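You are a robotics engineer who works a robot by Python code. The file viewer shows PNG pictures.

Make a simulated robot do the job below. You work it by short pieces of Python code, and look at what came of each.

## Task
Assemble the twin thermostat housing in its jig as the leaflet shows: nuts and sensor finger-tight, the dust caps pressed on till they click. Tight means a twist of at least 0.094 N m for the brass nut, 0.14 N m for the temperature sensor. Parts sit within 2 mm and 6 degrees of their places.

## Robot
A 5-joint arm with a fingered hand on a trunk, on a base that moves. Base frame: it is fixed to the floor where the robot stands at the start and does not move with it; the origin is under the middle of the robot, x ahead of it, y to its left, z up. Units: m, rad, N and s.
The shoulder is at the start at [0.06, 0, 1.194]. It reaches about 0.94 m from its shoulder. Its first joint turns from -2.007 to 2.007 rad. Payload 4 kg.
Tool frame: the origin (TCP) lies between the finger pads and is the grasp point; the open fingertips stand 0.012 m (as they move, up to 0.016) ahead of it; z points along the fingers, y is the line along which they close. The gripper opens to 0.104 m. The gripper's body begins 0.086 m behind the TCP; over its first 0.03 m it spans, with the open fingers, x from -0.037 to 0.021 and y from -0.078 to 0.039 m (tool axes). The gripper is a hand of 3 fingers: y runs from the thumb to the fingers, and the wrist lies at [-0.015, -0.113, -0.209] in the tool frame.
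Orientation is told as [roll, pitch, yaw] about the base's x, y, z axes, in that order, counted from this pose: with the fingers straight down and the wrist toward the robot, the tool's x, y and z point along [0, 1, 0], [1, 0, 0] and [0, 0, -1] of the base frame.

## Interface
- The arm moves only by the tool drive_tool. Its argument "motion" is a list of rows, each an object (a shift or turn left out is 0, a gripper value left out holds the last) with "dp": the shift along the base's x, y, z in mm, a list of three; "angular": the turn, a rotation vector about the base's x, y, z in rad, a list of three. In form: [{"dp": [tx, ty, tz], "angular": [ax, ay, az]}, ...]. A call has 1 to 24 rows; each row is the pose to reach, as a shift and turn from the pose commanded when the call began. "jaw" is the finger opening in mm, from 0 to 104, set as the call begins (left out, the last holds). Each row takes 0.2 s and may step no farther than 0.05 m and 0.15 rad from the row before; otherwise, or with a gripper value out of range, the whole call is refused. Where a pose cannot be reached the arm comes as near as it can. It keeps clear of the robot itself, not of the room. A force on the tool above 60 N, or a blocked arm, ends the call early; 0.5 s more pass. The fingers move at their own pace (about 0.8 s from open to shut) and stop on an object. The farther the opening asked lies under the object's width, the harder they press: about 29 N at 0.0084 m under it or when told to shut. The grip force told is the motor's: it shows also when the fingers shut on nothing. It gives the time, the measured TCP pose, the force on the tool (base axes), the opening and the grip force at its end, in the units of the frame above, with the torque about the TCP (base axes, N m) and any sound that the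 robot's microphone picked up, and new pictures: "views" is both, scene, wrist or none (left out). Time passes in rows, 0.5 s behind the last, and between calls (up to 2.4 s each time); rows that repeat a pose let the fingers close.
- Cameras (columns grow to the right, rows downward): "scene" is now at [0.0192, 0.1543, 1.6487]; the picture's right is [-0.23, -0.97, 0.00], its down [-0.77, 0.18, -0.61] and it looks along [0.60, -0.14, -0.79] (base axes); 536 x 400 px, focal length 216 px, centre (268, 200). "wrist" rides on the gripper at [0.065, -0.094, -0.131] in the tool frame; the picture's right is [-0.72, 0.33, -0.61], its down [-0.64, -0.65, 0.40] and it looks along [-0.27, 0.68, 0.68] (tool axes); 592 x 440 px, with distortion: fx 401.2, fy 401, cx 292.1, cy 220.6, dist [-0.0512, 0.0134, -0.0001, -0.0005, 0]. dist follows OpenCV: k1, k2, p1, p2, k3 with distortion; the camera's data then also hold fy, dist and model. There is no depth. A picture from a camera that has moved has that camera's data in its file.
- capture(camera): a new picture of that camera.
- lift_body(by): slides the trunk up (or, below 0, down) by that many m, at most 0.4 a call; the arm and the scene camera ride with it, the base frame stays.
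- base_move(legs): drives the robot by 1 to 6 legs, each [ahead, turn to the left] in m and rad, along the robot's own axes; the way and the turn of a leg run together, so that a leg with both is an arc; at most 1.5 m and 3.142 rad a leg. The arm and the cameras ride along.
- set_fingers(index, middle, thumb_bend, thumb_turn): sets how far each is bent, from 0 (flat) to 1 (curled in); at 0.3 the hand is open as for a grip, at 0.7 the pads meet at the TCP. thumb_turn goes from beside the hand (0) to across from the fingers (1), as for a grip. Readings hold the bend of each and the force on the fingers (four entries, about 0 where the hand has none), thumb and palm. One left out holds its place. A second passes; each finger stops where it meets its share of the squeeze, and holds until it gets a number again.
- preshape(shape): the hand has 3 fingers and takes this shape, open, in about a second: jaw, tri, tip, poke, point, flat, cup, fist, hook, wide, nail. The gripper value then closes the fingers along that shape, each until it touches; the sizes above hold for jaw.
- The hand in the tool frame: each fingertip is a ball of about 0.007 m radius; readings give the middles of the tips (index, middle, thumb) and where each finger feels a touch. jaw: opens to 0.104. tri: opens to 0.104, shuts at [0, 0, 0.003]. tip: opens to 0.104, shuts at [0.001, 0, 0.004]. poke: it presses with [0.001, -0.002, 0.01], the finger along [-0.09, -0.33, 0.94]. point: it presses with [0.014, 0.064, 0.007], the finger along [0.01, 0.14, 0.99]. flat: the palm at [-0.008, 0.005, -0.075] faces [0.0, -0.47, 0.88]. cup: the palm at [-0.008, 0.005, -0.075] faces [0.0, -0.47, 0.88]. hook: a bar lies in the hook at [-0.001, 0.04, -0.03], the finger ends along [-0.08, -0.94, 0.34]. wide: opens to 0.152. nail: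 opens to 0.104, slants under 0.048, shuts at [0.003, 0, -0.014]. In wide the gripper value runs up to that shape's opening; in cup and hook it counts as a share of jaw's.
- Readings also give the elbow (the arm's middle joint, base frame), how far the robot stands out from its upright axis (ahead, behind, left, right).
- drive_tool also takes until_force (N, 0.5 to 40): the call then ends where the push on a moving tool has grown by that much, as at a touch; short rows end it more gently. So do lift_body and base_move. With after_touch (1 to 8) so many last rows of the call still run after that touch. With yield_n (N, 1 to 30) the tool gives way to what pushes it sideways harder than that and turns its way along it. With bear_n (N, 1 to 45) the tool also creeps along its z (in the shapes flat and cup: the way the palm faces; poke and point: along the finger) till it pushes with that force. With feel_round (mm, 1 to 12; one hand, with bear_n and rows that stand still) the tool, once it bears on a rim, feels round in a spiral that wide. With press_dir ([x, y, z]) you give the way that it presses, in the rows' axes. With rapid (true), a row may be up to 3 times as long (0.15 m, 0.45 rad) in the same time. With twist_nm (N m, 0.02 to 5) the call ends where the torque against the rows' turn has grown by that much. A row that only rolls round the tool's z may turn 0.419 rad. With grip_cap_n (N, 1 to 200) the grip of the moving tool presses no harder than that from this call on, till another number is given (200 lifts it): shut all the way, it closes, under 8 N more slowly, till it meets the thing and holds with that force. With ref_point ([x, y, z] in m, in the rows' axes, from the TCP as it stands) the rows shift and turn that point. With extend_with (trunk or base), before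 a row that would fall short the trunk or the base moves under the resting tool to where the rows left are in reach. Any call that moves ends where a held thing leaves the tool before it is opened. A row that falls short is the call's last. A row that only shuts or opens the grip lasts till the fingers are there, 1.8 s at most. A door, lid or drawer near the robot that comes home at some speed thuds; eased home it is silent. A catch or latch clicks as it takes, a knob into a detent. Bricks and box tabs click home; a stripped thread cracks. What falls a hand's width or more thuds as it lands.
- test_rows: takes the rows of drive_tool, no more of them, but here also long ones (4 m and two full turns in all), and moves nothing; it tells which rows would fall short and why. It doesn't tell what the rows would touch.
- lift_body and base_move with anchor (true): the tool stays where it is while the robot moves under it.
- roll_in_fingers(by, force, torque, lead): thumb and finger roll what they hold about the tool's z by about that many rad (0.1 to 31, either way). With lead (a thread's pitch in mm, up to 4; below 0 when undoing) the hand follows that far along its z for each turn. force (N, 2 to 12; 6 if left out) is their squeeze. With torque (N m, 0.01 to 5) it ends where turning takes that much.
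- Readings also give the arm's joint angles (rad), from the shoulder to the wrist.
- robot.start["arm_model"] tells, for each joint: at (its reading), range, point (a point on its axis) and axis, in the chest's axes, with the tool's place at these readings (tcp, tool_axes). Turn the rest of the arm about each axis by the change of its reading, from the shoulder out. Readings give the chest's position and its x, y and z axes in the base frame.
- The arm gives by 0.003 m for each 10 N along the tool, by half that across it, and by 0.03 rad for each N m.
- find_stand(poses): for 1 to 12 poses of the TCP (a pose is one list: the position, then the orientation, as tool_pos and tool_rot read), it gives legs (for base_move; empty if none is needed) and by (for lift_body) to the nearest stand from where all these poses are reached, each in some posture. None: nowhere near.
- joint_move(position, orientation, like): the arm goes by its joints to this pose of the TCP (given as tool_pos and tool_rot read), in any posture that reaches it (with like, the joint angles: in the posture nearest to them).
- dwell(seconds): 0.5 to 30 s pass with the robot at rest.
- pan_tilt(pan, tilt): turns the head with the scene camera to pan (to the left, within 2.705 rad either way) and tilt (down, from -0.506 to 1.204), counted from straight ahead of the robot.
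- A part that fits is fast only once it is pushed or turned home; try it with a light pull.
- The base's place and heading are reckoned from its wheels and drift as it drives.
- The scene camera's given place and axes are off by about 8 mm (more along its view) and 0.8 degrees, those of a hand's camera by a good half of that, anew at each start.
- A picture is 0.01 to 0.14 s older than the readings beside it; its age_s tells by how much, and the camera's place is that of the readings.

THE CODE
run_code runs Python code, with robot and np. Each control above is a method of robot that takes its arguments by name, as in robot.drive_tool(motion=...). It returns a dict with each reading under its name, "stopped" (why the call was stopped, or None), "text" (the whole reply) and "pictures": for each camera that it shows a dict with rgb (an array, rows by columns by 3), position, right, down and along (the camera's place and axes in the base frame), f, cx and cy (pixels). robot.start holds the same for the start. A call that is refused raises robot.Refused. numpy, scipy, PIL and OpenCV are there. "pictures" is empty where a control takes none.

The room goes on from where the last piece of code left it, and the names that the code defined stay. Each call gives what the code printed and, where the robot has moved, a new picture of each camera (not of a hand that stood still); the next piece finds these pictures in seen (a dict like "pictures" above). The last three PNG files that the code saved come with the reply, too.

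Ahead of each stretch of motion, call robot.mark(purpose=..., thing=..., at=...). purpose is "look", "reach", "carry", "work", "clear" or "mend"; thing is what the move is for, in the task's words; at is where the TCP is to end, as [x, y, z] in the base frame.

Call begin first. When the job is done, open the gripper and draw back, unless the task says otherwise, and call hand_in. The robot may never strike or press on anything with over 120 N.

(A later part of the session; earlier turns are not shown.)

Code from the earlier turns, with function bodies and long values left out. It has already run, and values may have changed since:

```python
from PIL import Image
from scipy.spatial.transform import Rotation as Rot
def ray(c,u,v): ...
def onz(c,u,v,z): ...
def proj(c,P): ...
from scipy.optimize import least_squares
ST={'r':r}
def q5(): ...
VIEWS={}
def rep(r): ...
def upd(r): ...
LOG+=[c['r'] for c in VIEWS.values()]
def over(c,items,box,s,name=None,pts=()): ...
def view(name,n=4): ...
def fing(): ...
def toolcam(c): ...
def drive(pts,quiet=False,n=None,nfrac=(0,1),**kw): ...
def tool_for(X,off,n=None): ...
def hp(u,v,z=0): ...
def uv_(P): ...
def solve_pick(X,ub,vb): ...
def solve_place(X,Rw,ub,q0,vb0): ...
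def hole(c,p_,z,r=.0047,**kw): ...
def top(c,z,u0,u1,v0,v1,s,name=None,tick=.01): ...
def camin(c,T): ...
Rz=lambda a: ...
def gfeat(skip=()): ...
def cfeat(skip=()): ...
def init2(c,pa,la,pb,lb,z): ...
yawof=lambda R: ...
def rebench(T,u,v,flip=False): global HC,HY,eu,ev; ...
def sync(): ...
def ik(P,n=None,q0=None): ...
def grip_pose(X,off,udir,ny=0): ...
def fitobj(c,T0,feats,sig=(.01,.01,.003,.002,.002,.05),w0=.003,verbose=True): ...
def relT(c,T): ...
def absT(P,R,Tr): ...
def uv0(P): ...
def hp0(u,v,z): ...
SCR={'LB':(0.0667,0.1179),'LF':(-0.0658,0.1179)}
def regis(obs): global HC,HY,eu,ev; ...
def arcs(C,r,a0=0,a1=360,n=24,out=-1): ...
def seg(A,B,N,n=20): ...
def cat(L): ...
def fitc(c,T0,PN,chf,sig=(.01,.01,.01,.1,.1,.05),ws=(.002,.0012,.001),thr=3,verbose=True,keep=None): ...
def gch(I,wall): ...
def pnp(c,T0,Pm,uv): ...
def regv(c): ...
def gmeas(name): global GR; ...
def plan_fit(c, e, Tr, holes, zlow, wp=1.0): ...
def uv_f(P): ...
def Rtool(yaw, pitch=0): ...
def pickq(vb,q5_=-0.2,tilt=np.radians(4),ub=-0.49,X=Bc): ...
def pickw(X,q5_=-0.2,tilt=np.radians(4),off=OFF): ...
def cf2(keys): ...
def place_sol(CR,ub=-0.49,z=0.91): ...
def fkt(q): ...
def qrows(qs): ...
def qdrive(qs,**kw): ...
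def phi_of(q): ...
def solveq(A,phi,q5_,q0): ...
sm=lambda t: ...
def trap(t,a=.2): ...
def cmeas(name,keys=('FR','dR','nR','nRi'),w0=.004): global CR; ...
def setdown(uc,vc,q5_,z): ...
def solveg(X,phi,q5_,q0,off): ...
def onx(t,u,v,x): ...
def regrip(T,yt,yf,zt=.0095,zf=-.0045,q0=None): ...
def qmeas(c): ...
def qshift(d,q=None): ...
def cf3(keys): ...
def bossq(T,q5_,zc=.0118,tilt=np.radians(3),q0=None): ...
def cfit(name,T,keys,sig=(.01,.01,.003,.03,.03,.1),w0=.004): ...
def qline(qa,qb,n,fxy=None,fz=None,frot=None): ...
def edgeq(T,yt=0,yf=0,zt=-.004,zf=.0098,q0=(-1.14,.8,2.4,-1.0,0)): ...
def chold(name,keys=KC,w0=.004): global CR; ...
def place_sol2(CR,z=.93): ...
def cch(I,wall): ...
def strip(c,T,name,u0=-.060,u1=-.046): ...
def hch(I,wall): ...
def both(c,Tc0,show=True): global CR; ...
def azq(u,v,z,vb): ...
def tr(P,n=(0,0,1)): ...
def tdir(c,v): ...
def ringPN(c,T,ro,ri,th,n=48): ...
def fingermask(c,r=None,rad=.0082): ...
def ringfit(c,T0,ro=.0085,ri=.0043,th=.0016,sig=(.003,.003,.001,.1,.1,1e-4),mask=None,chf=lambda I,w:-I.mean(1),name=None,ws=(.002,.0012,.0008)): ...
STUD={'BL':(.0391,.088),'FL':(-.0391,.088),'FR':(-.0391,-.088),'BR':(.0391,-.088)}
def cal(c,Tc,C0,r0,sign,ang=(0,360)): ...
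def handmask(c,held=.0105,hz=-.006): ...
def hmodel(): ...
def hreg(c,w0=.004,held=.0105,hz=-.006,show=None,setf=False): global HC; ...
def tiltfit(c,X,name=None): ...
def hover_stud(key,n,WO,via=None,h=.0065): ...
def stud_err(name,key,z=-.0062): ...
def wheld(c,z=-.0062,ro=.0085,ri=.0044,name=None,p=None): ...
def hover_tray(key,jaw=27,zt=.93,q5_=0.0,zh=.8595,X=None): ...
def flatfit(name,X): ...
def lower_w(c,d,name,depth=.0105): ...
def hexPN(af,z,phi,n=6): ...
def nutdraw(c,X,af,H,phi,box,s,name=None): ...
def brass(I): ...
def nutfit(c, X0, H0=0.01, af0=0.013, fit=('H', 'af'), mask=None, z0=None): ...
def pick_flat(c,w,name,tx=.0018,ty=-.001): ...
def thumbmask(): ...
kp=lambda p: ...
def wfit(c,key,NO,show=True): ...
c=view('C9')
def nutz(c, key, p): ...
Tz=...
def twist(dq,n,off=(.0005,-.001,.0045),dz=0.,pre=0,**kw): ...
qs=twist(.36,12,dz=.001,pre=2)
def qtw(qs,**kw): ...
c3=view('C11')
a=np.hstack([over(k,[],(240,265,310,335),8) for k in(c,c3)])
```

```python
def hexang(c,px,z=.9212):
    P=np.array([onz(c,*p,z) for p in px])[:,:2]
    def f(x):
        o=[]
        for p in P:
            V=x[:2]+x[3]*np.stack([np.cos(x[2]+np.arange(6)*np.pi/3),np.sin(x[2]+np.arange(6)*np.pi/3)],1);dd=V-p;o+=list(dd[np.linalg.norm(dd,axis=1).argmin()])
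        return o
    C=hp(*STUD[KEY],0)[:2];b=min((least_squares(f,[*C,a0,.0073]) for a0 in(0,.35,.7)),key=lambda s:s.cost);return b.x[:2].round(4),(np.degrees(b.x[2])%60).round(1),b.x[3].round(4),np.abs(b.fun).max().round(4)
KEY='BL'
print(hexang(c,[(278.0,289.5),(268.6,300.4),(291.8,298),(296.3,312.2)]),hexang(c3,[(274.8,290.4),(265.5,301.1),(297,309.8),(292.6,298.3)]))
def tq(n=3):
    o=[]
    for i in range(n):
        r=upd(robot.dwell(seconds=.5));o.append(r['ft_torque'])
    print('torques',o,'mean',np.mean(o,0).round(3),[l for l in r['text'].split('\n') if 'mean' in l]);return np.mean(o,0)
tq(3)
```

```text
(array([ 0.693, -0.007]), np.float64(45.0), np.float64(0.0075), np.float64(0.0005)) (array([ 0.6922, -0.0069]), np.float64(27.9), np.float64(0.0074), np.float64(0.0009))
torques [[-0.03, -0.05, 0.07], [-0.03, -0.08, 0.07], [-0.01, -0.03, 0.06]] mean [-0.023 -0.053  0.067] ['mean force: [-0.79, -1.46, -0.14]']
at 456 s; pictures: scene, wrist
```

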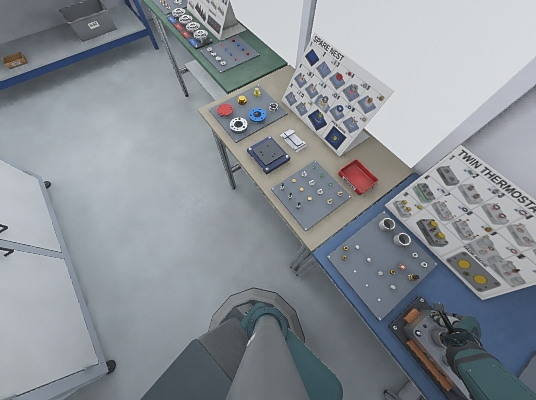

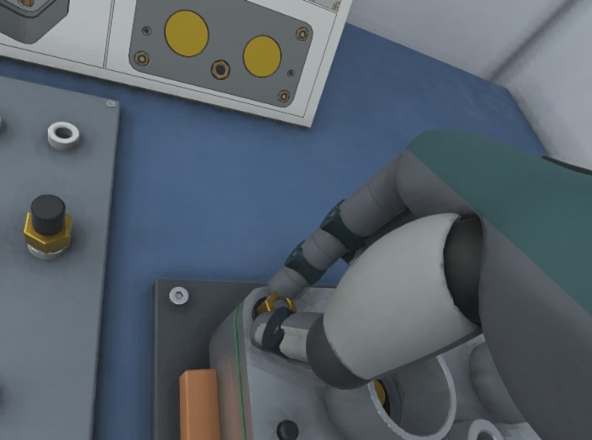

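```python
qs=twist(.22,8)
r=qtw(qs,twist_nm=0.07)
c4=view('C12')
a=np.hstack([over(k,[],(240,265,310,335),8) for k in(c3,c4)]);Image.fromarray(a).save('a.png')
```

```text
t 458.3 P [0.6954, -0.0066, 0.9213] rot [0.34, 0.069, -0.469] F [-0.1, -1.6, 0.2] T [-0.06, -0.12, 0.06] gap 0.0066 g 22.0 touch: [[-0.0001, 0.0057, 0.0045], -, [0.0014, -0.0083, 0.0025]] joints allow a turn about the tool's z of: [0.0, 0.0]
tips [[0.0018, 0.008, 0.004], [-0.008, -0.0019, -0.0588], [0.0003, -0.0132, 0.002]] ff [24.7, 0.1, 0.1, 0.1, 21.4, 0.1] {'touch': [[-0.0001, 0.0057, 0.0045], None, [0.0014, -0.0083, 0.0025]]}
   q [-1.072  0.728  1.953 -0.195  0.576]
at 458 s; pictures: scene, wrist, a.png
```

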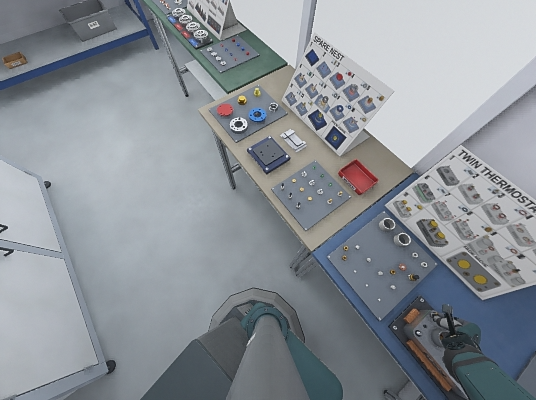

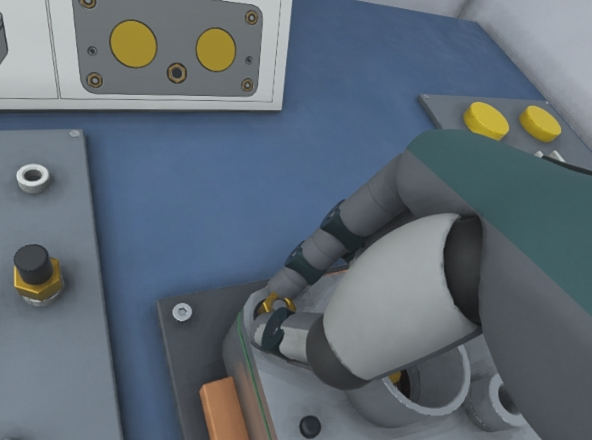

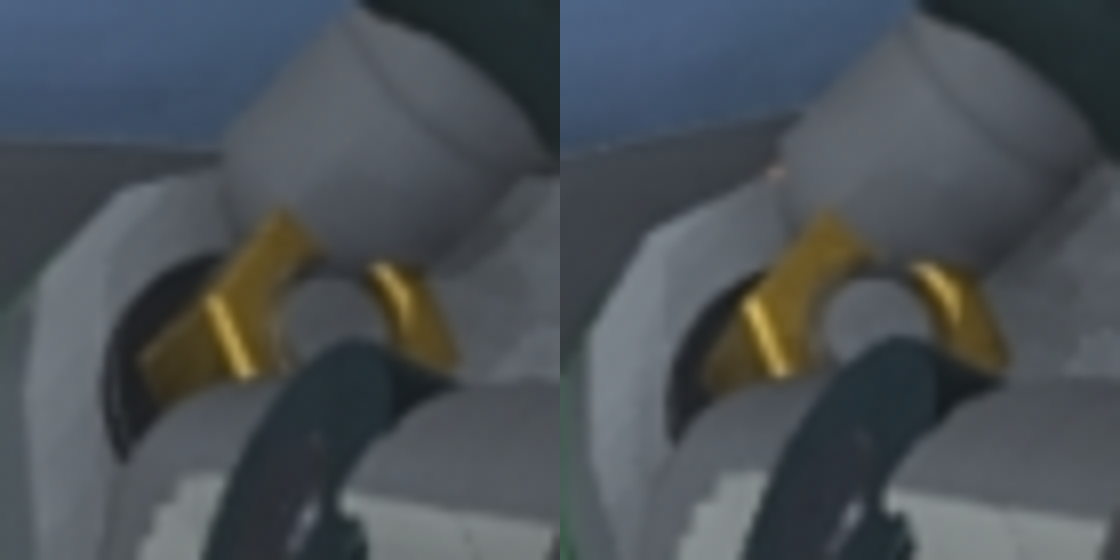

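```python
tq(3)
print(hexang(c4,[(240+268/8-.5,265+212/8-.5),(240+183/8-.5,265+297/8-.5),(240+452/8-.5,265+365/8-.5),(240+415/8-.5,265+272/8-.5)]))
ims=[]
for k in('C9','C10','C12'):
    g=dict(VIEWS[k]);g['rgb']=255*np.clip(g['rgb']/200,0,1)**.7;ims.append(over(g,[],(250,280,302,332),9))
Image.fromarray(np.hstack(ims)).save('a.png')
```

```text
torques [[-0.08, -0.1, 0.04], [-0.07, -0.11, 0.04], [-0.04, -0.12, 0.02]] mean [-0.063 -0.11   0.033] ['mean force: [1.63, -1.06, 0.33]']
(array([ 0.6925, -0.0057]), np.float64(15.2), np.float64(0.0075), np.float64(0.0011))
at 460 s; pictures: scene, wrist, a.png
```

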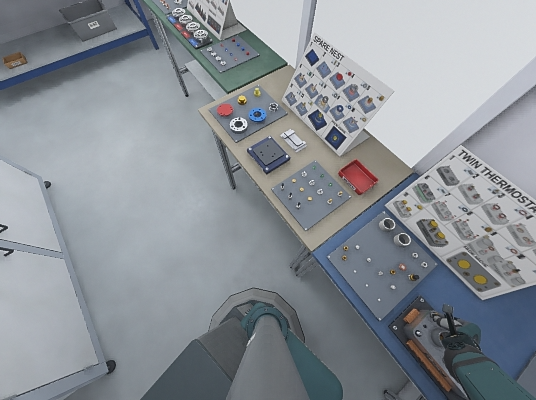

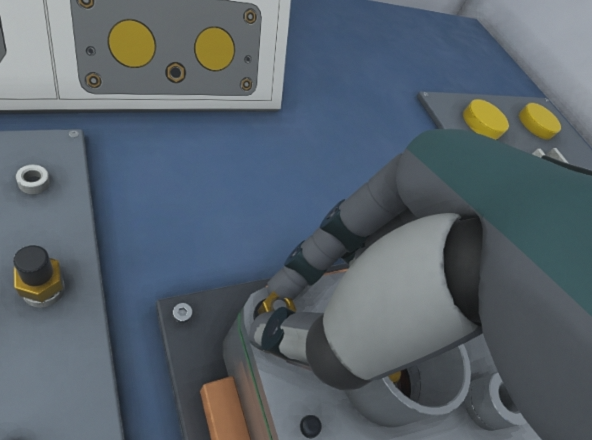

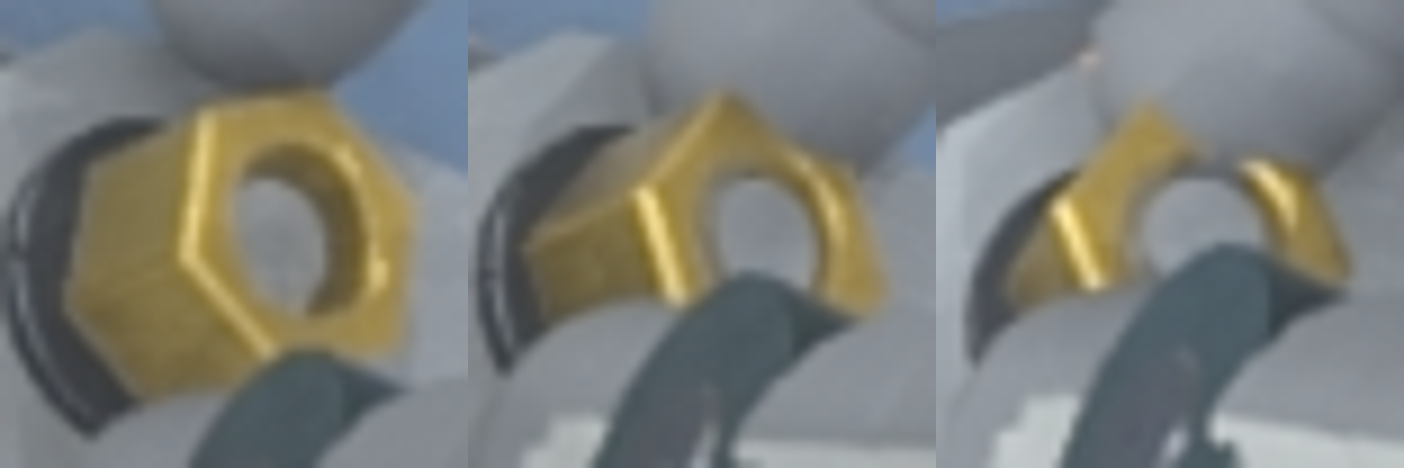

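```python
XB=np.array([.6930,-.0066,0]);Pv=tool_for(np.r_[XB[:2],.9232],[.0005,-.001,0],[0,0,1.]);qv=ik(Pv,[0,0,1.])[0];qa=ik(ST['cmd'])[0]
qs=[qa,qa]+qline(qa,qv,6)
r=qdrive(qs,jaw=20);fing();ST['n']=np.array([0,0,1.])
c=view('C13');print(c['P'])
g=dict(c);g['rgb']=255*np.clip(c['rgb']/200,0,1)**.7
over(g,[],(240,270,310,340),13,'a.png');
```

```text
t 463.0 P [0.6936, -0.0071, 0.923] rot [0.004, -0.002, 0.008] F [0.0, 0.2, -0.6] T [-0.02, 0.02, -0.02] gap 0.0202 g 0.1 joints allow a turn about the tool's z of: [0.0, 0.0]
   q [-1.1    0.723  1.909 -0.138  0.002] want [-1.101  0.724  1.909 -0.137 -0.   ]
tips [[0.0001, 0.0168, 0.0045], [-0.0087, -0.0041, -0.0463], [0.0, -0.0174, 0.003]] ff [0.0, 0.0, 0.0, 0.0, 0.0, 0.0] {}
[ 0.6939 -0.008   0.9239]
at 463 s; pictures: scene, wrist, a.png
```

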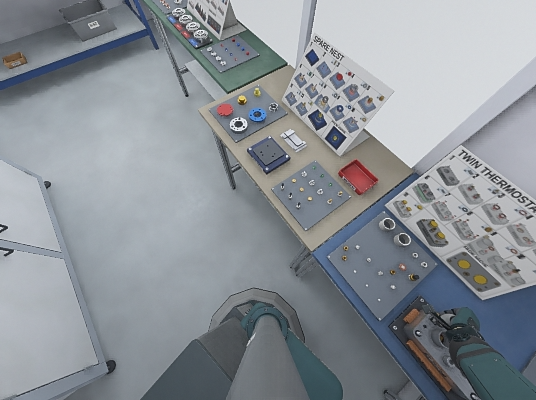

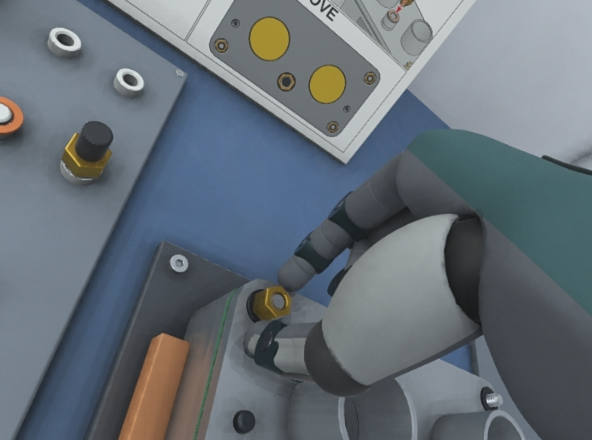

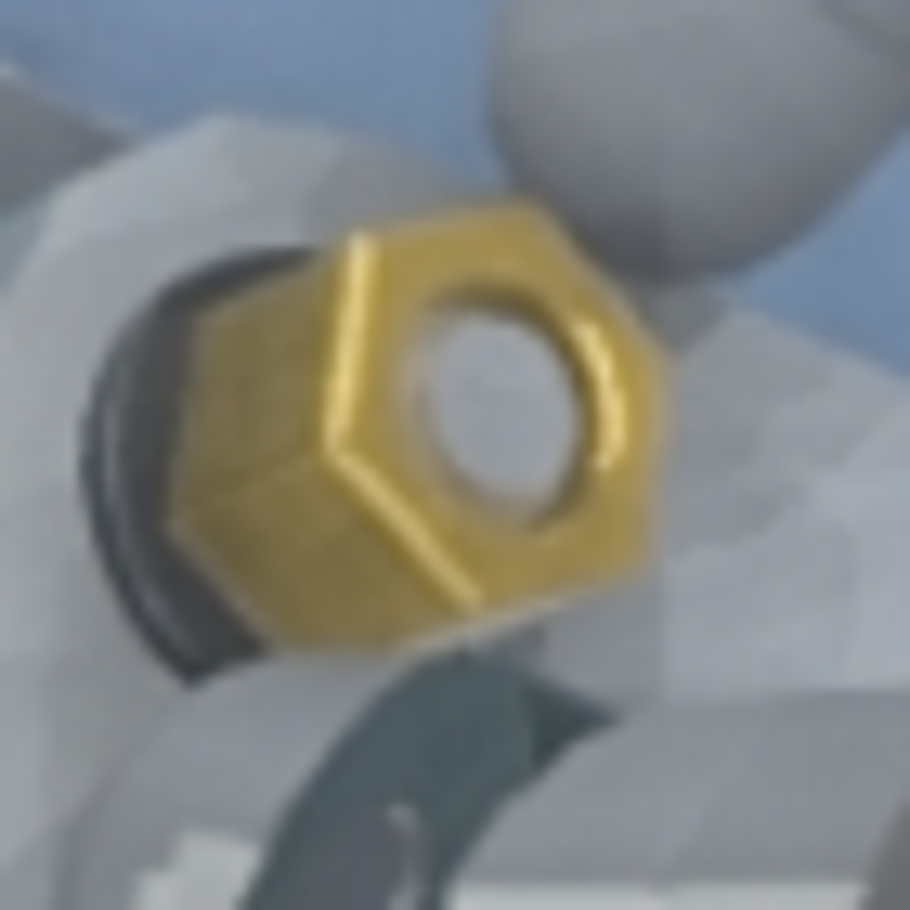

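```python
zp=lambda p:(240+p[0]/13-.5,270+p[1]/13-.5)
top=[zp(p) for p in[(355,232),(535,203),(672,372),(650,565),(478,615),(322,455)]];bot=[zp(p) for p in[(197,320),(170,528)]]
T0=(hp(*STUD['BL'],.0096+.0008),np.eye(3));PN=ringPN(c,T0,.0085,.0043,.0016);sel=np.linalg.norm(PN[0][:,:2],axis=1)>.007
Tw,E=fitc(c,T0,(PN[0][sel],PN[1][sel]),lambda I,w:-I.mean(1),sig=(.004,.004,1e-5,1e-4,1e-4,1e-4),ws=(.003,.002,.0012,.0008),thr=2,keep=lambda p:p[0]<262 and p[1]<321)
print(Tw[0])
def f(x):
    V=lambda z:proj(c,np.c_[Tw[0][:2]+[x[4],x[5]]+x[2]*np.stack([np.cos(x[3]+np.arange(6)*np.pi/3),np.sin(x[3]+np.arange(6)*np.pi/3)],1),np.full(6,z)])
    o=[]
    for pts,z in((top,x[0]),(bot,x[1])):
        v=V(z)
        for p in pts: dd=v-p;o+=list(dd[np.linalg.norm(dd,axis=1).argmin()])
    return np.r_[o,x[4]/.0003*.3,x[5]/.0003*.3]
s=least_squares(f,[.9212,.9112,.0075,.27,0,0],x_scale=[.001,.001,.001,.1,.001,.001]);print(s.x.round(5),np.degrees(s.x[3]),np.abs(s.fun).max())
print('axis in tool',(c['R'].T@(np.r_[Tw[0][:2]+s.x[4:],s.x[0]]-c['P'])).round(4))
over(c,[(np.r_[Tw[0][:2],.9112],.0085),(np.r_[Tw[0][:2],.9096],.0085),(np.r_[Tw[0][:2]+s.x[4:],s.x[0]],.003)],(240,270,310,340),13,'a.png',pts=E);
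```

```text
fitc [ 0.38  1.16 -0.  ] [-0.  0. -0.] 18 med px 0.079
[ 0.6936 -0.0057  0.9104]
[ 0.9221  0.9125  0.0075  0.3162 -0.0001 -0.0002] 18.11773041289388 0.5830108962114195
axis in tool [ 0.0021 -0.0004  0.0018]
at 463 s; pictures: a.png
```

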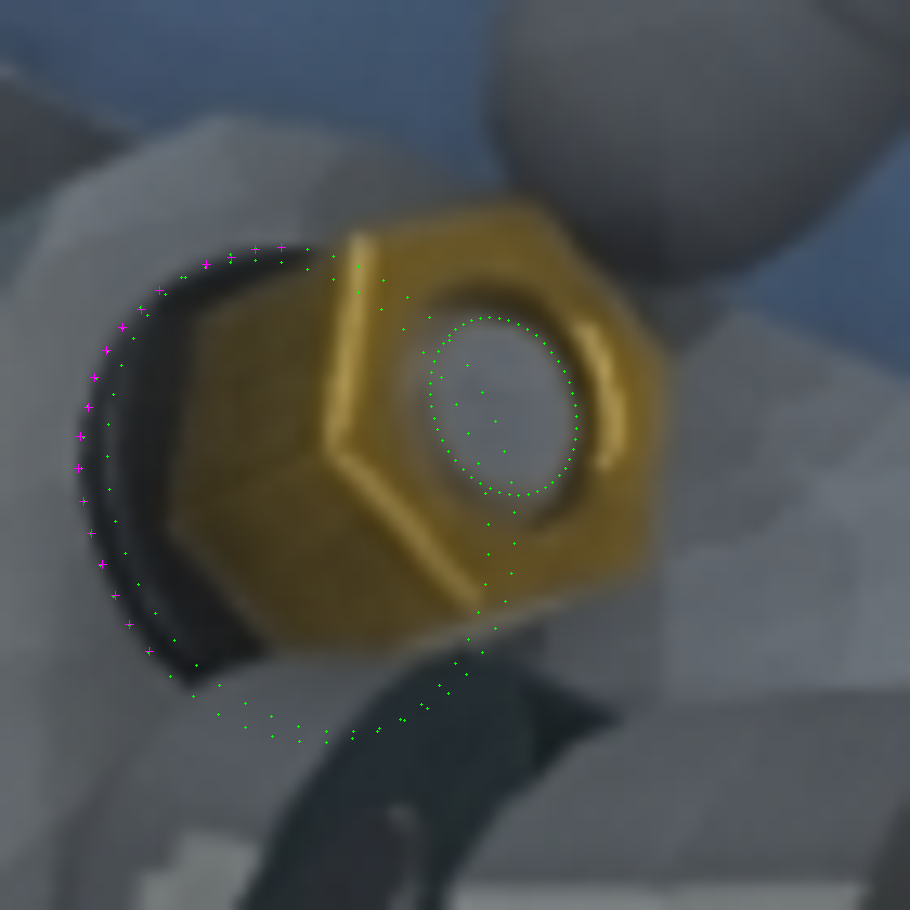

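```python
r=drive([ST['cmd']+[0,.0014,-.0003]],quiet=True);rep(r)
r=upd(robot.roll_in_fingers(by=10,force=12,torque=0.11,lead=0.6));rep(r);fing();sync()
c=view('C14');print(c['P'])
g=dict(c);g['rgb']=255*np.clip(c['rgb']/200,0,1)**.7
over(g,[],(240,270,310,340),13,'a.png');
```

```text
t 463.4 P [0.6942, -0.0077, 0.9245] rot [0.005, -0.002, 0.008] F [0.6, -0.5, 0.6] T [-0.02, -0.01, -0.02] gap 0.0202 g 0.0 joints allow a turn about the tool's z of: [0.0, 0.0]
t 475.5 P [0.6923, -0.0049, 0.9209] rot [0.005, -0.004, 0.008] F [0.2, 1.2, 2.8] T [-0.01, -0.06, -0.01] gap 0.0094 g 12.4 mean force: [0.58, 1.6, 3.93] touch: [[0.0008, 0.0081, 0.0043], -, [0.0, -0.008, 0.004]] fingers rolled: 1.292 strokes: 2 stopped: the wrist has no room to roll
tips [[0.0024, 0.011, 0.004], [-0.0088, -0.0026, -0.0587], [-0.0011, -0.013, 0.0026]] ff [12.8, 0.1, 0.1, 0.0, 12.3, 0.0] {'touch': [[0.0008, 0.0081, 0.0043], None, [0.0, -0.008, 0.004]]}
[ 0.6935 -0.0039  0.9218]
at 476 s; pictures: scene, wrist, a.png
```

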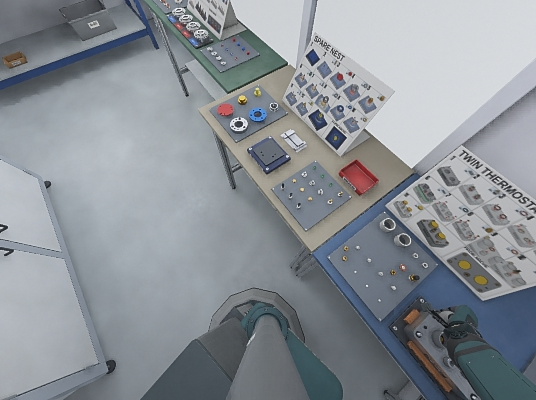

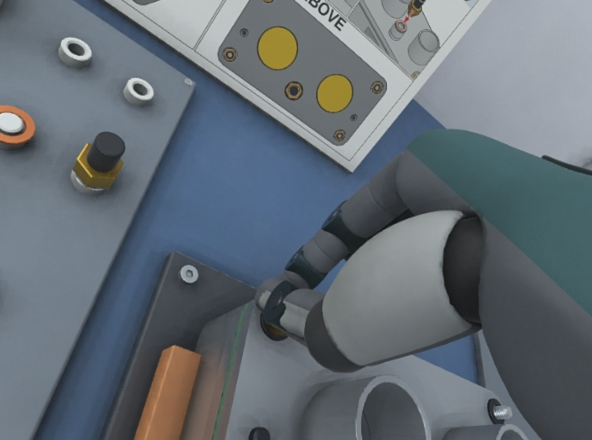

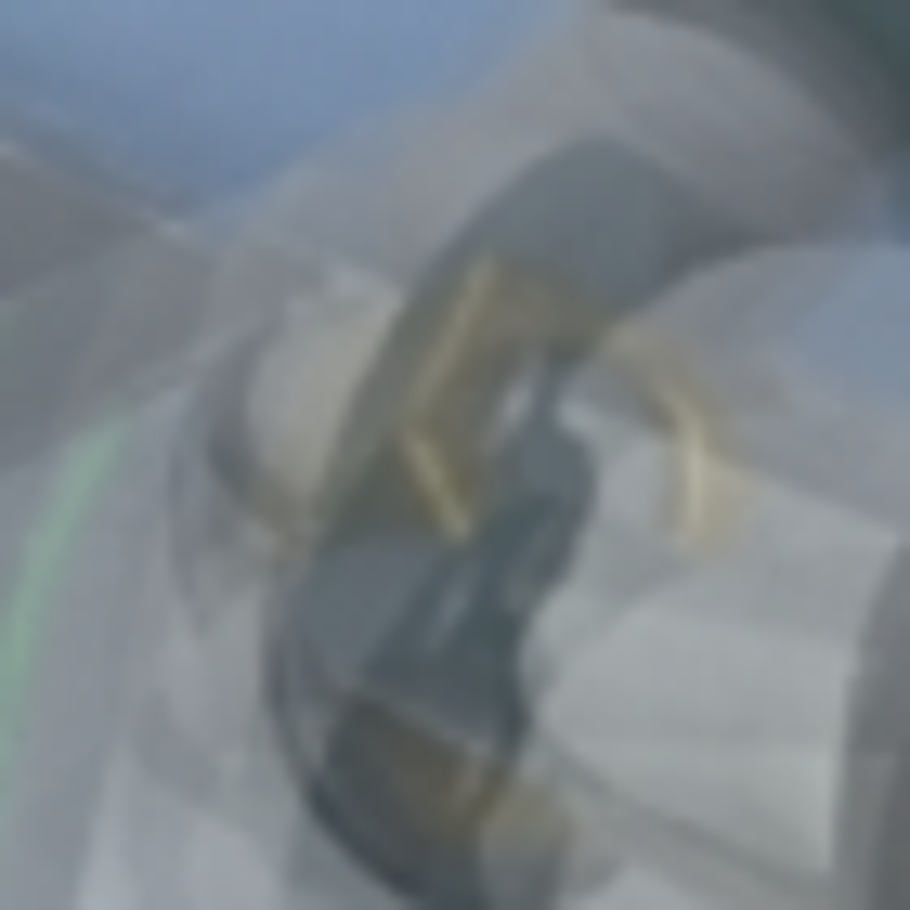

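```python
r=upd(robot.dwell(seconds=.5));rep(r);fing();sync()
c=view('C15');print(c['P'])
g=dict(c);g['rgb']=255*np.clip(c['rgb']/200,0,1)**.7
over(g,[(np.r_[.6935,-.0059,z],.0075) for z in(.9112,.9215)],(220,240,340,360),8,'a.png');
```

```text
t 476.9 P [0.6942, -0.0036, 0.9234] rot [0.006, -0.004, 0.01] F [2.2, 7.9, 2.7] T [0.04, -0.01, -0.07] gap 0.0024 g 11.8 mean force: [4.24, 10.75, 1.04] touch: [-, -, [0.0033, -0.0048, 0.0032]]
tips [[0.0005, 0.012, 0.0035], [-0.0081, -0.0033, -0.0483], [0.0077, 0.0001, 0.0015]] ff [0.0, 0.1, 0.0, 0.0, 9.2, 0.0] {'touch': [None, None, [0.0033, -0.0048, 0.0032]]}
[ 0.695  -0.0036  0.9238]
at 477 s; pictures: scene, wrist, a.png
```

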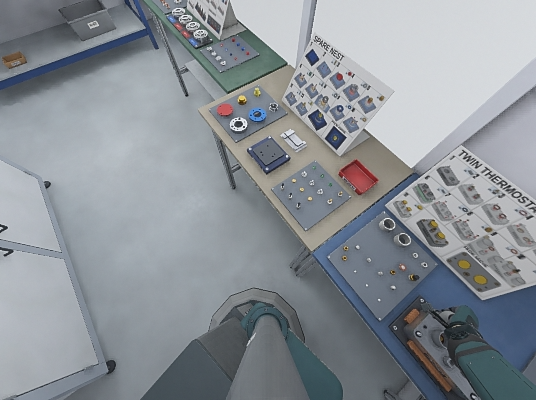

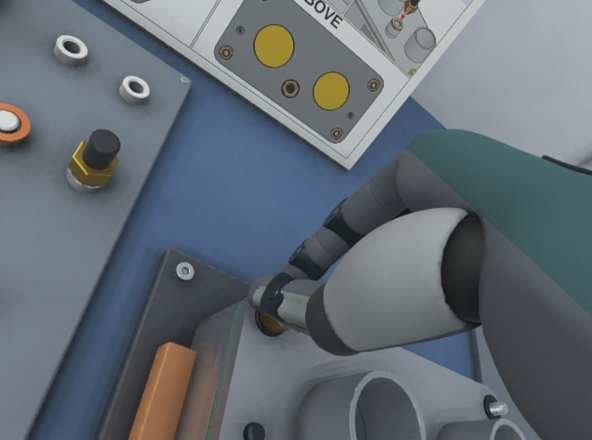

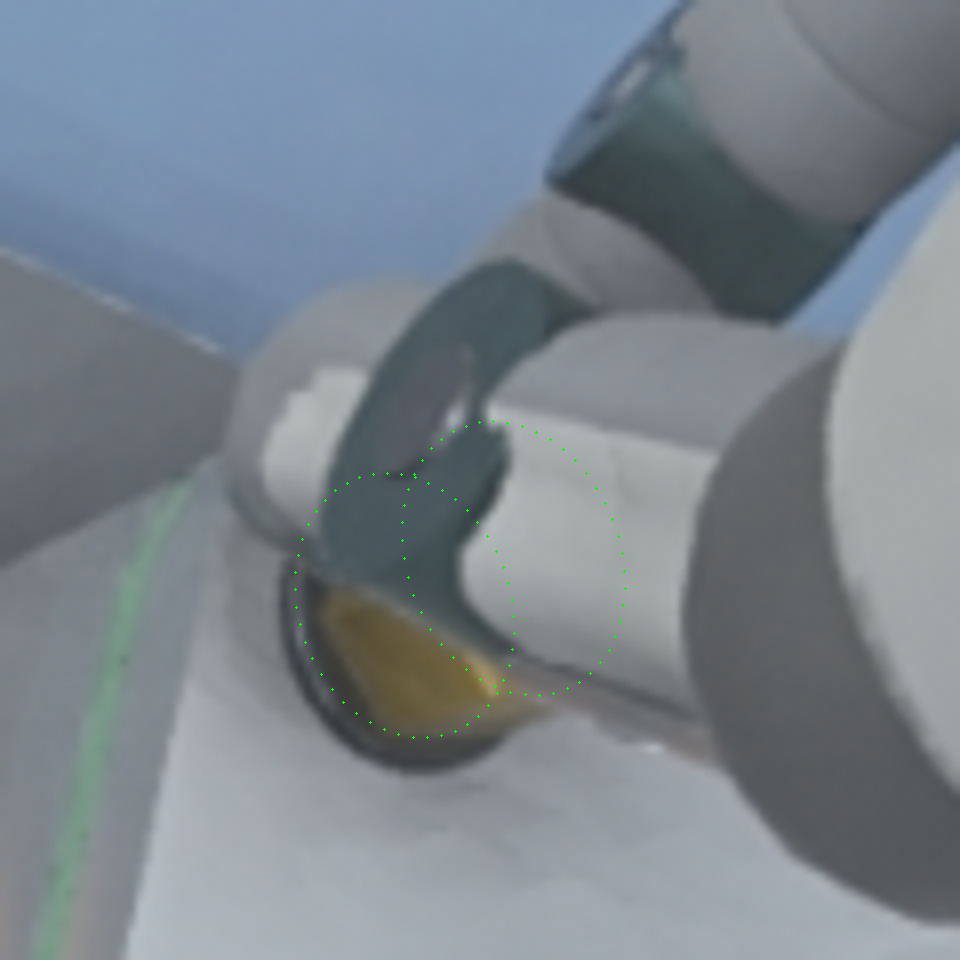

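```python
robot.mark(purpose='mend',thing='brass nut',at=[.6943,-.0063,.9232])
r=drive([ST['cmd'],ST['cmd'],ST['cmd']+[0,-.001,0]],jaw=20,quiet=True);rep(r);fing();sync()
c=view('C16');print(c['P'])
g=dict(c);g['rgb']=255*np.clip(c['rgb']/200,0,1)**.7
over(g,[(np.r_[.6935,-.0059,z],r_) for z,r_ in((.9112,.0085),(.9221,.003))],(240,270,310,340),13,'a.png');
```

```text
t 479.2 P [0.6935, -0.007, 0.9223] rot [0.004, -0.004, 0.01] F [0.6, 0.6, 0.9] T [0.0, 0.0, -0.02] gap 0.0228 g 0.0 touch: [-, -, [0.0036, -0.0216, 0.0122]] joints allow a turn about the tool's z of: [0.0, 0.0]
tips [[0.0002, 0.017, 0.004], [-0.0085, -0.0032, -0.0469], [-0.0006, -0.0175, 0.0027]] ff [0.0, 0.1, 0.0, 0.1, 0.6, 0.0] {'touch': [None, None, [0.0036, -0.0216, 0.0122]]}
[ 0.6932 -0.0074  0.9228]
at 479 s; pictures: scene, wrist, a.png
```

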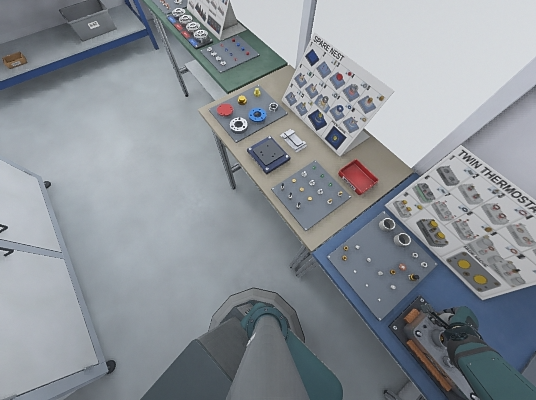

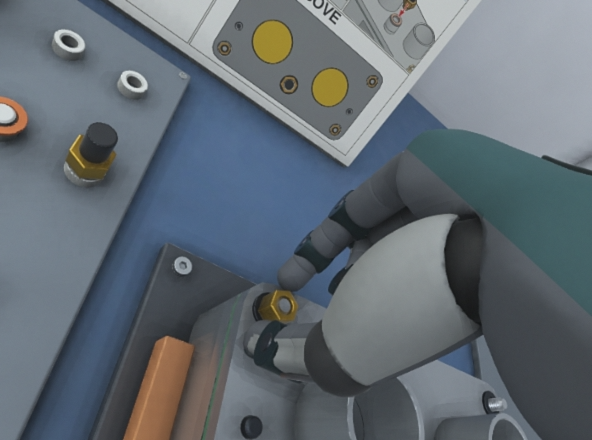

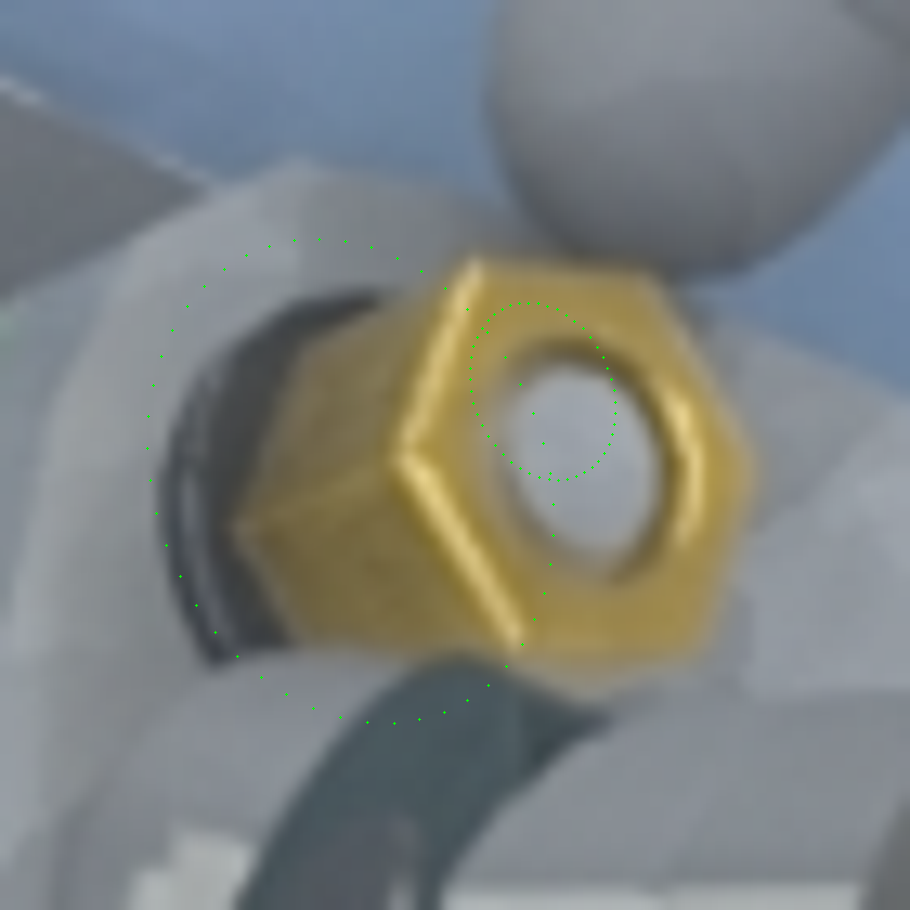

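```python
t=toolcam(c)
def ont(p,z,t=t): o,d=ray(t,*p);return o+d*(z-o[2])/d[2]
for z in(.0006,-.0004): print(ont(zp((580,462)),z).round(4))
print('C13',ont(zp((502,412)),.0017).round(4))
print('C9',ont((283.3,305.3),.001).round(4),'C10',ont((282.8,306.5),.0006).round(4))
print(regv(c),hp(*SCR['LB'],0))
print(regv(VIEWS['C13']))
```

```text
[-0.0007 -0.001   0.0006]
[-0.0002 -0.0017 -0.0004]
C13 [ 0.0021 -0.0007  0.0017]
C9 [-0.0006 -0.0011  0.001 ] C10 [-0.0004 -0.0021  0.0006]
[((0.0667, 0.1179), array([0.7118, 0.0284, 0.8635]))] [0.712  0.0292 0.9   ]
[((0.0667, 0.1179), array([0.7125, 0.03  , 0.8635]))]
at 479 s; pictures: none, as the robot has not moved
```

```python
print(hexang(c,[zp(p) for p in[(475,262),(650,272),(758,470),(700,660),(520,648),(400,458)]],z=.9222))
robot.mark(purpose='work',thing='brass nut',at=(ST['cmd']).tolist())
r=drive([ST['cmd']+[0,-.0005,.0007]],quiet=True);rep(r)
r=upd(robot.roll_in_fingers(by=7,force=12,lead=0.3));rep(r);fing();sync()
c=view('C17');print(c['P'])
g=dict(c);g['rgb']=255*np.clip(c['rgb']/200,0,1)**.7
over(g,[],(240,270,310,340),13,'a.png');
```

```text
(array([ 0.6924, -0.0083]), np.float64(4.4), np.float64(0.0075), np.float64(0.0003))
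t 479.6 P [0.6933, -0.0063, 0.9229] rot [0.004, -0.004, 0.01] F [0.6, -0.2, 0.8] T [0.0, -0.01, 0.0] gap 0.0228 g 0.0 joints allow a turn about the tool's z of: [0.0, 0.0]
t 492.1 P [0.6938, -0.0047, 0.9219] rot [0.004, -0.004, 0.01] F [-2.2, 3.9, 4.5] T [0.04, 0.07, 0.01] gap 0.0109 g 12.3 mean force: [-0.01, 1.9, 3.79] touch: [[0.0003, 0.0056, 0.0039], -, [-0.0016, -0.0112, 0.0049]] fingers rolled: 1.047 strokes: 2 stopped: the wrist has no room to roll
tips [[0.0019, 0.0098, 0.0024], [-0.0078, -0.0024, -0.0589], [-0.0012, -0.0131, 0.0037]] ff [10.9, 0.0, 0.1, 0.1, 15.8, 0.0] {'touch': [[0.0003, 0.0056, 0.0039], None, [-0.0016, -0.0112, 0.0049]]}
[ 0.6934 -0.0045  0.9226]
at 492 s; pictures: scene, wrist, a.png
```

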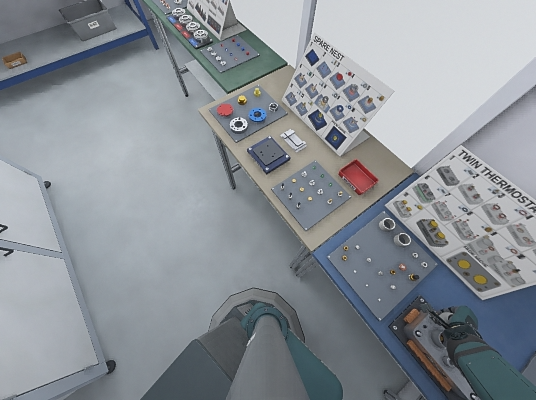

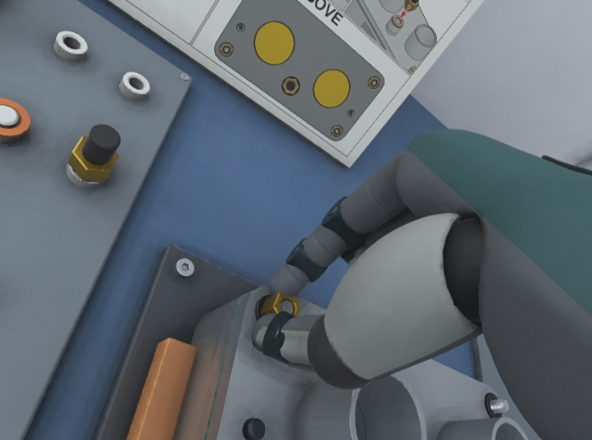

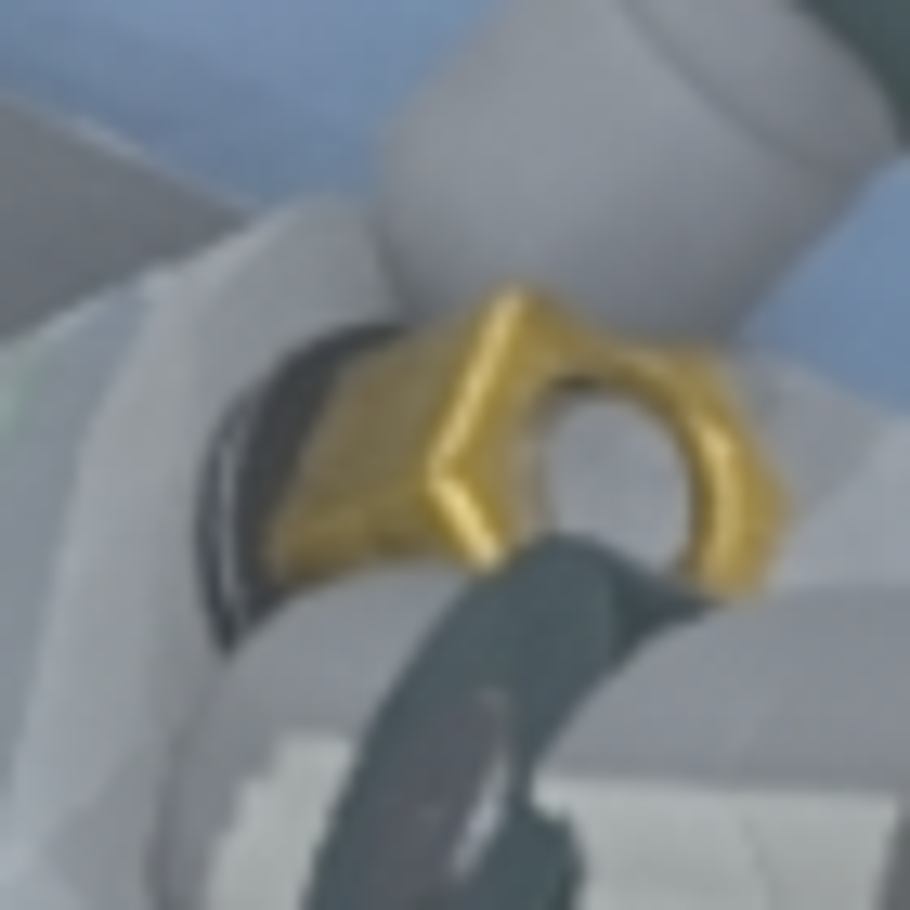

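```python
w=ont(zp((615,487)),.0004);print(w.round(4))
print(hexang(c,[zp(p) for p in[(515,290),(795,512),(432,475)]],z=.9222))
def pose_on(Xax,q5_,zp_,off=(.0005,-.001,.0035)):
    q=ik(tool_for(np.r_[Xax[:2],zp_],off,[0,0,1.]),[0,0,1.])[0];return solveg(np.r_[Xax[:2],zp_],phi_of(q),q5_,q,np.array(off))
Xax=c['P']+c['R']@w;print(Xax)
qa=ik(ST['cmd'])[0];qb=pose_on(Xax,-.45,.9205)
r=qdrive([qa,qa]+qline(qa,qb,5),jaw=20);fing()
c=view('C18');print(c['P'])
g=dict(c);g['rgb']=255*np.clip(c['rgb']/200,0,1)**.7
over(g,[],(240,270,310,340),13,'a.png',pts=proj(toolcam(c),[[.0005,-.001,.0035]]));
```

```text
[-0.0022 -0.0011  0.0004]
(array([ 0.6922, -0.007 ]), np.float64(1.5), np.float64(0.0075), np.float64(0.0001))
[ 0.6923 -0.0067  0.9222]
t 495.1 P [0.6935, -0.0063, 0.924] rot [-0.266, 0.047, 0.397] F [0.5, 0.1, -0.7] T [0.0, -0.04, 0.02] gap 0.0218 g 0.2 joints allow a turn about the tool's z of: [0.0, 0.0]
   q [-1.133  0.723  1.901 -0.131 -0.45 ] want [-1.131  0.726  1.901 -0.13  -0.45 ]
tips [[-0.0006, 0.0169, 0.0041], [-0.0088, -0.0051, -0.0504], [-0.0004, -0.018, 0.0033]] ff [0.0, 0.1, 0.0, 0.0, 0.1, 0.1] {}
[ 0.6935 -0.0062  0.9237]
at 496 s; pictures: scene, wrist, a.png
```

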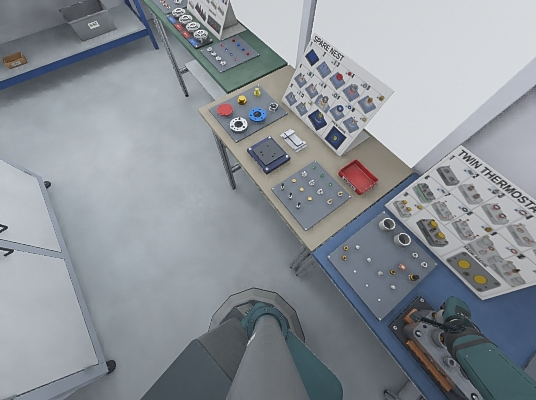

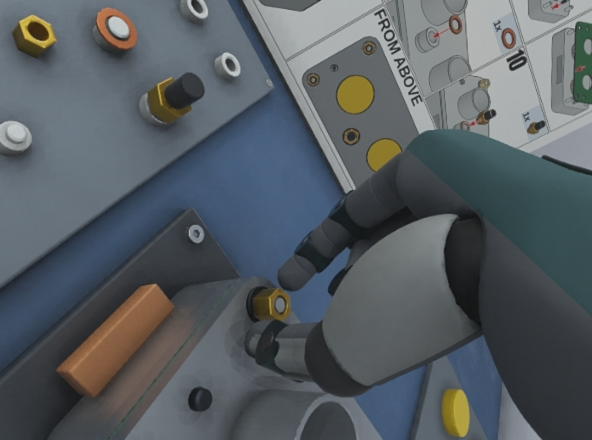

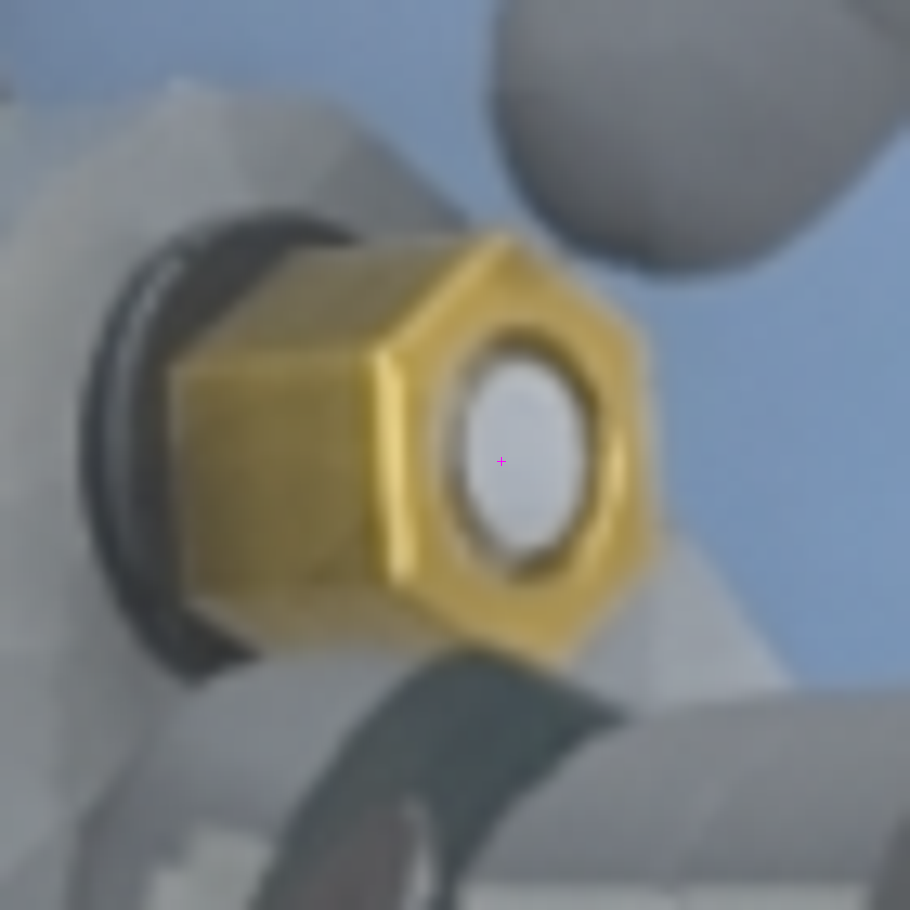

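```python
a0=hexang(c,[zp(p) for p in[(505,232),(372,352),(395,582),(640,335),(660,535)]],z=.9222);print(a0)
qs=twist(.5,16,off=(.0005,-.001,.0035),pre=3)
r=qtw(qs,jaw=0,grip_cap_n=25,twist_nm=0.12)
c=view('C19',2)
g=dict(c);g['rgb']=255*np.clip(c['rgb']/200,0,1)**.7
over(g,[],(240,270,310,340),13,'a.png');
```

```text
(array([ 0.6917, -0.0063]), np.float64(5.6), np.float64(0.0074), np.float64(0.0003))
t 501.9 P [0.6929, -0.0067, 0.9221] rot [0.006, -0.002, 0.003] F [-1.8, -4.2, -0.3] T [-0.01, 0.0, 0.16] gap 0.0095 g 24.3 touch: [[-0.0008, 0.0073, 0.003], -, [0.0019, -0.0074, 0.0025]] joints allow a turn about the tool's z of: [0.0, 0.0] stopped in row 19: the torque grew by the amount asked; the commanded pose is now the measured one
tips [[0.0012, 0.01, 0.0029], [-0.009, -0.0021, -0.059], [-0.0002, -0.0124, 0.0022]] ff [22.7, 0.0, 0.0, 0.1, 25.3, 0.0] {'touch': [[-0.0008, 0.0073, 0.003], None, [0.0019, -0.0074, 0.0025]]}
   q [-1.101  0.724  1.911 -0.141  0.01 ]
at 502 s; pictures: scene, wrist, a.png
```

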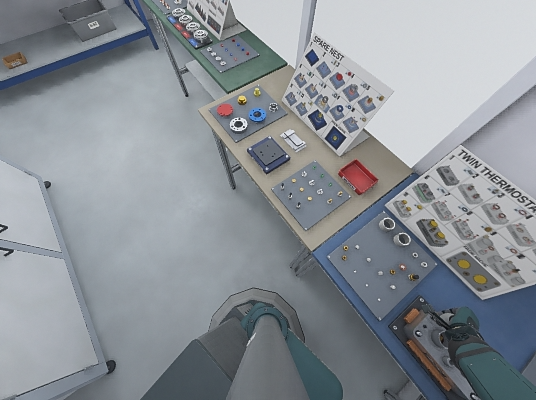

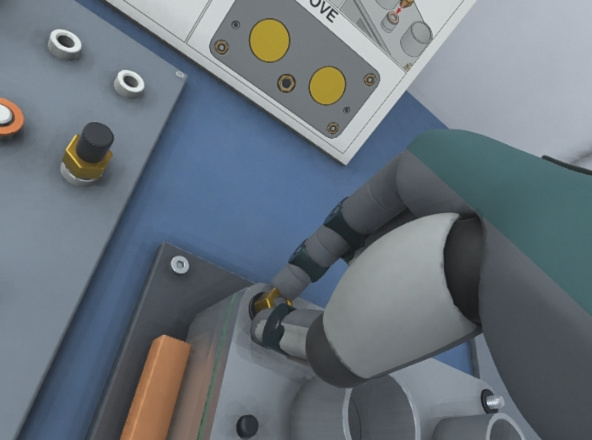

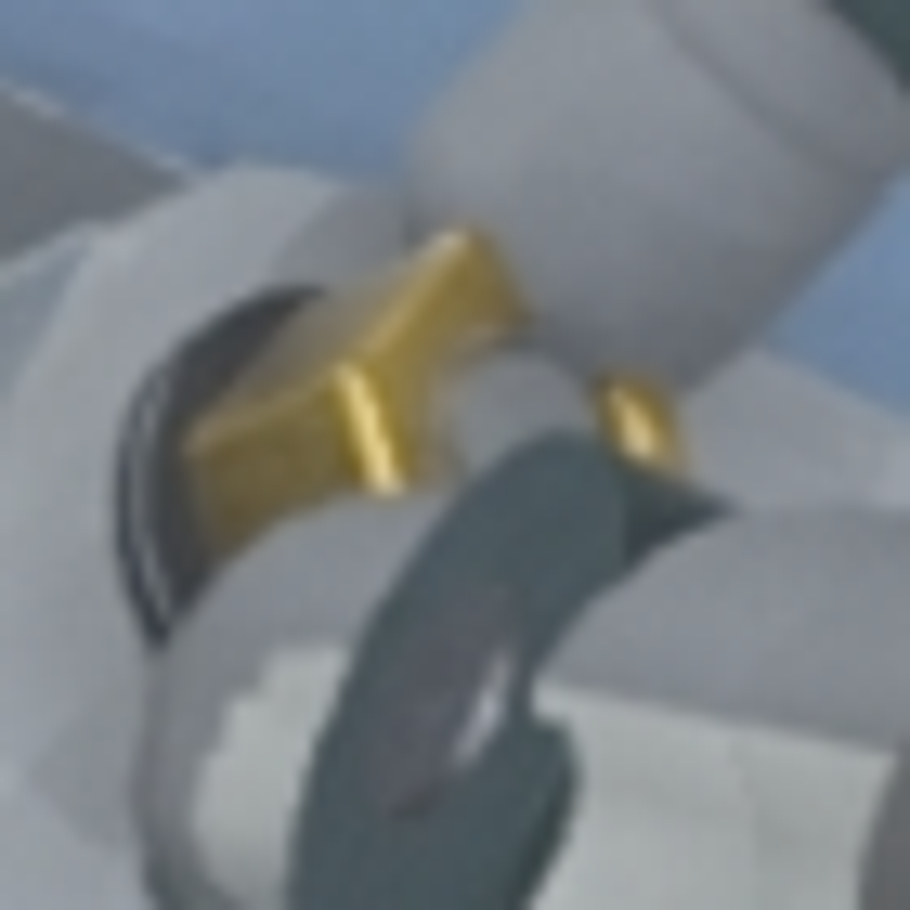

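```python
print(hexang(c,[zp(p) for p in[(468,228),(335,368),(690,480)]],z=.9222))
tq(3);fing()
```

```text
(array([ 0.6919, -0.006 ]), np.float64(49.6), np.float64(0.0071), np.float64(0.0005))
torques [[-0.03, 0.0, 0.17], [-0.02, -0.02, 0.16], [-0.02, -0.01, 0.12]] mean [-0.023 -0.01   0.15 ] ['mean force: [-1.54, -4.9, -0.05]']
tips [[0.0012, 0.01, 0.0029], [-0.009, -0.0021, -0.059], [0.0016, -0.0123, 0.0016]] ff [20.8, 0.0, 0.0, 0.0, 23.3, 0.1] {'touch': [[-0.0002, 0.0058, 0.0025], None, [0.003, -0.0074, 0.002]]}
at 504 s; pictures: scene, wrist
```

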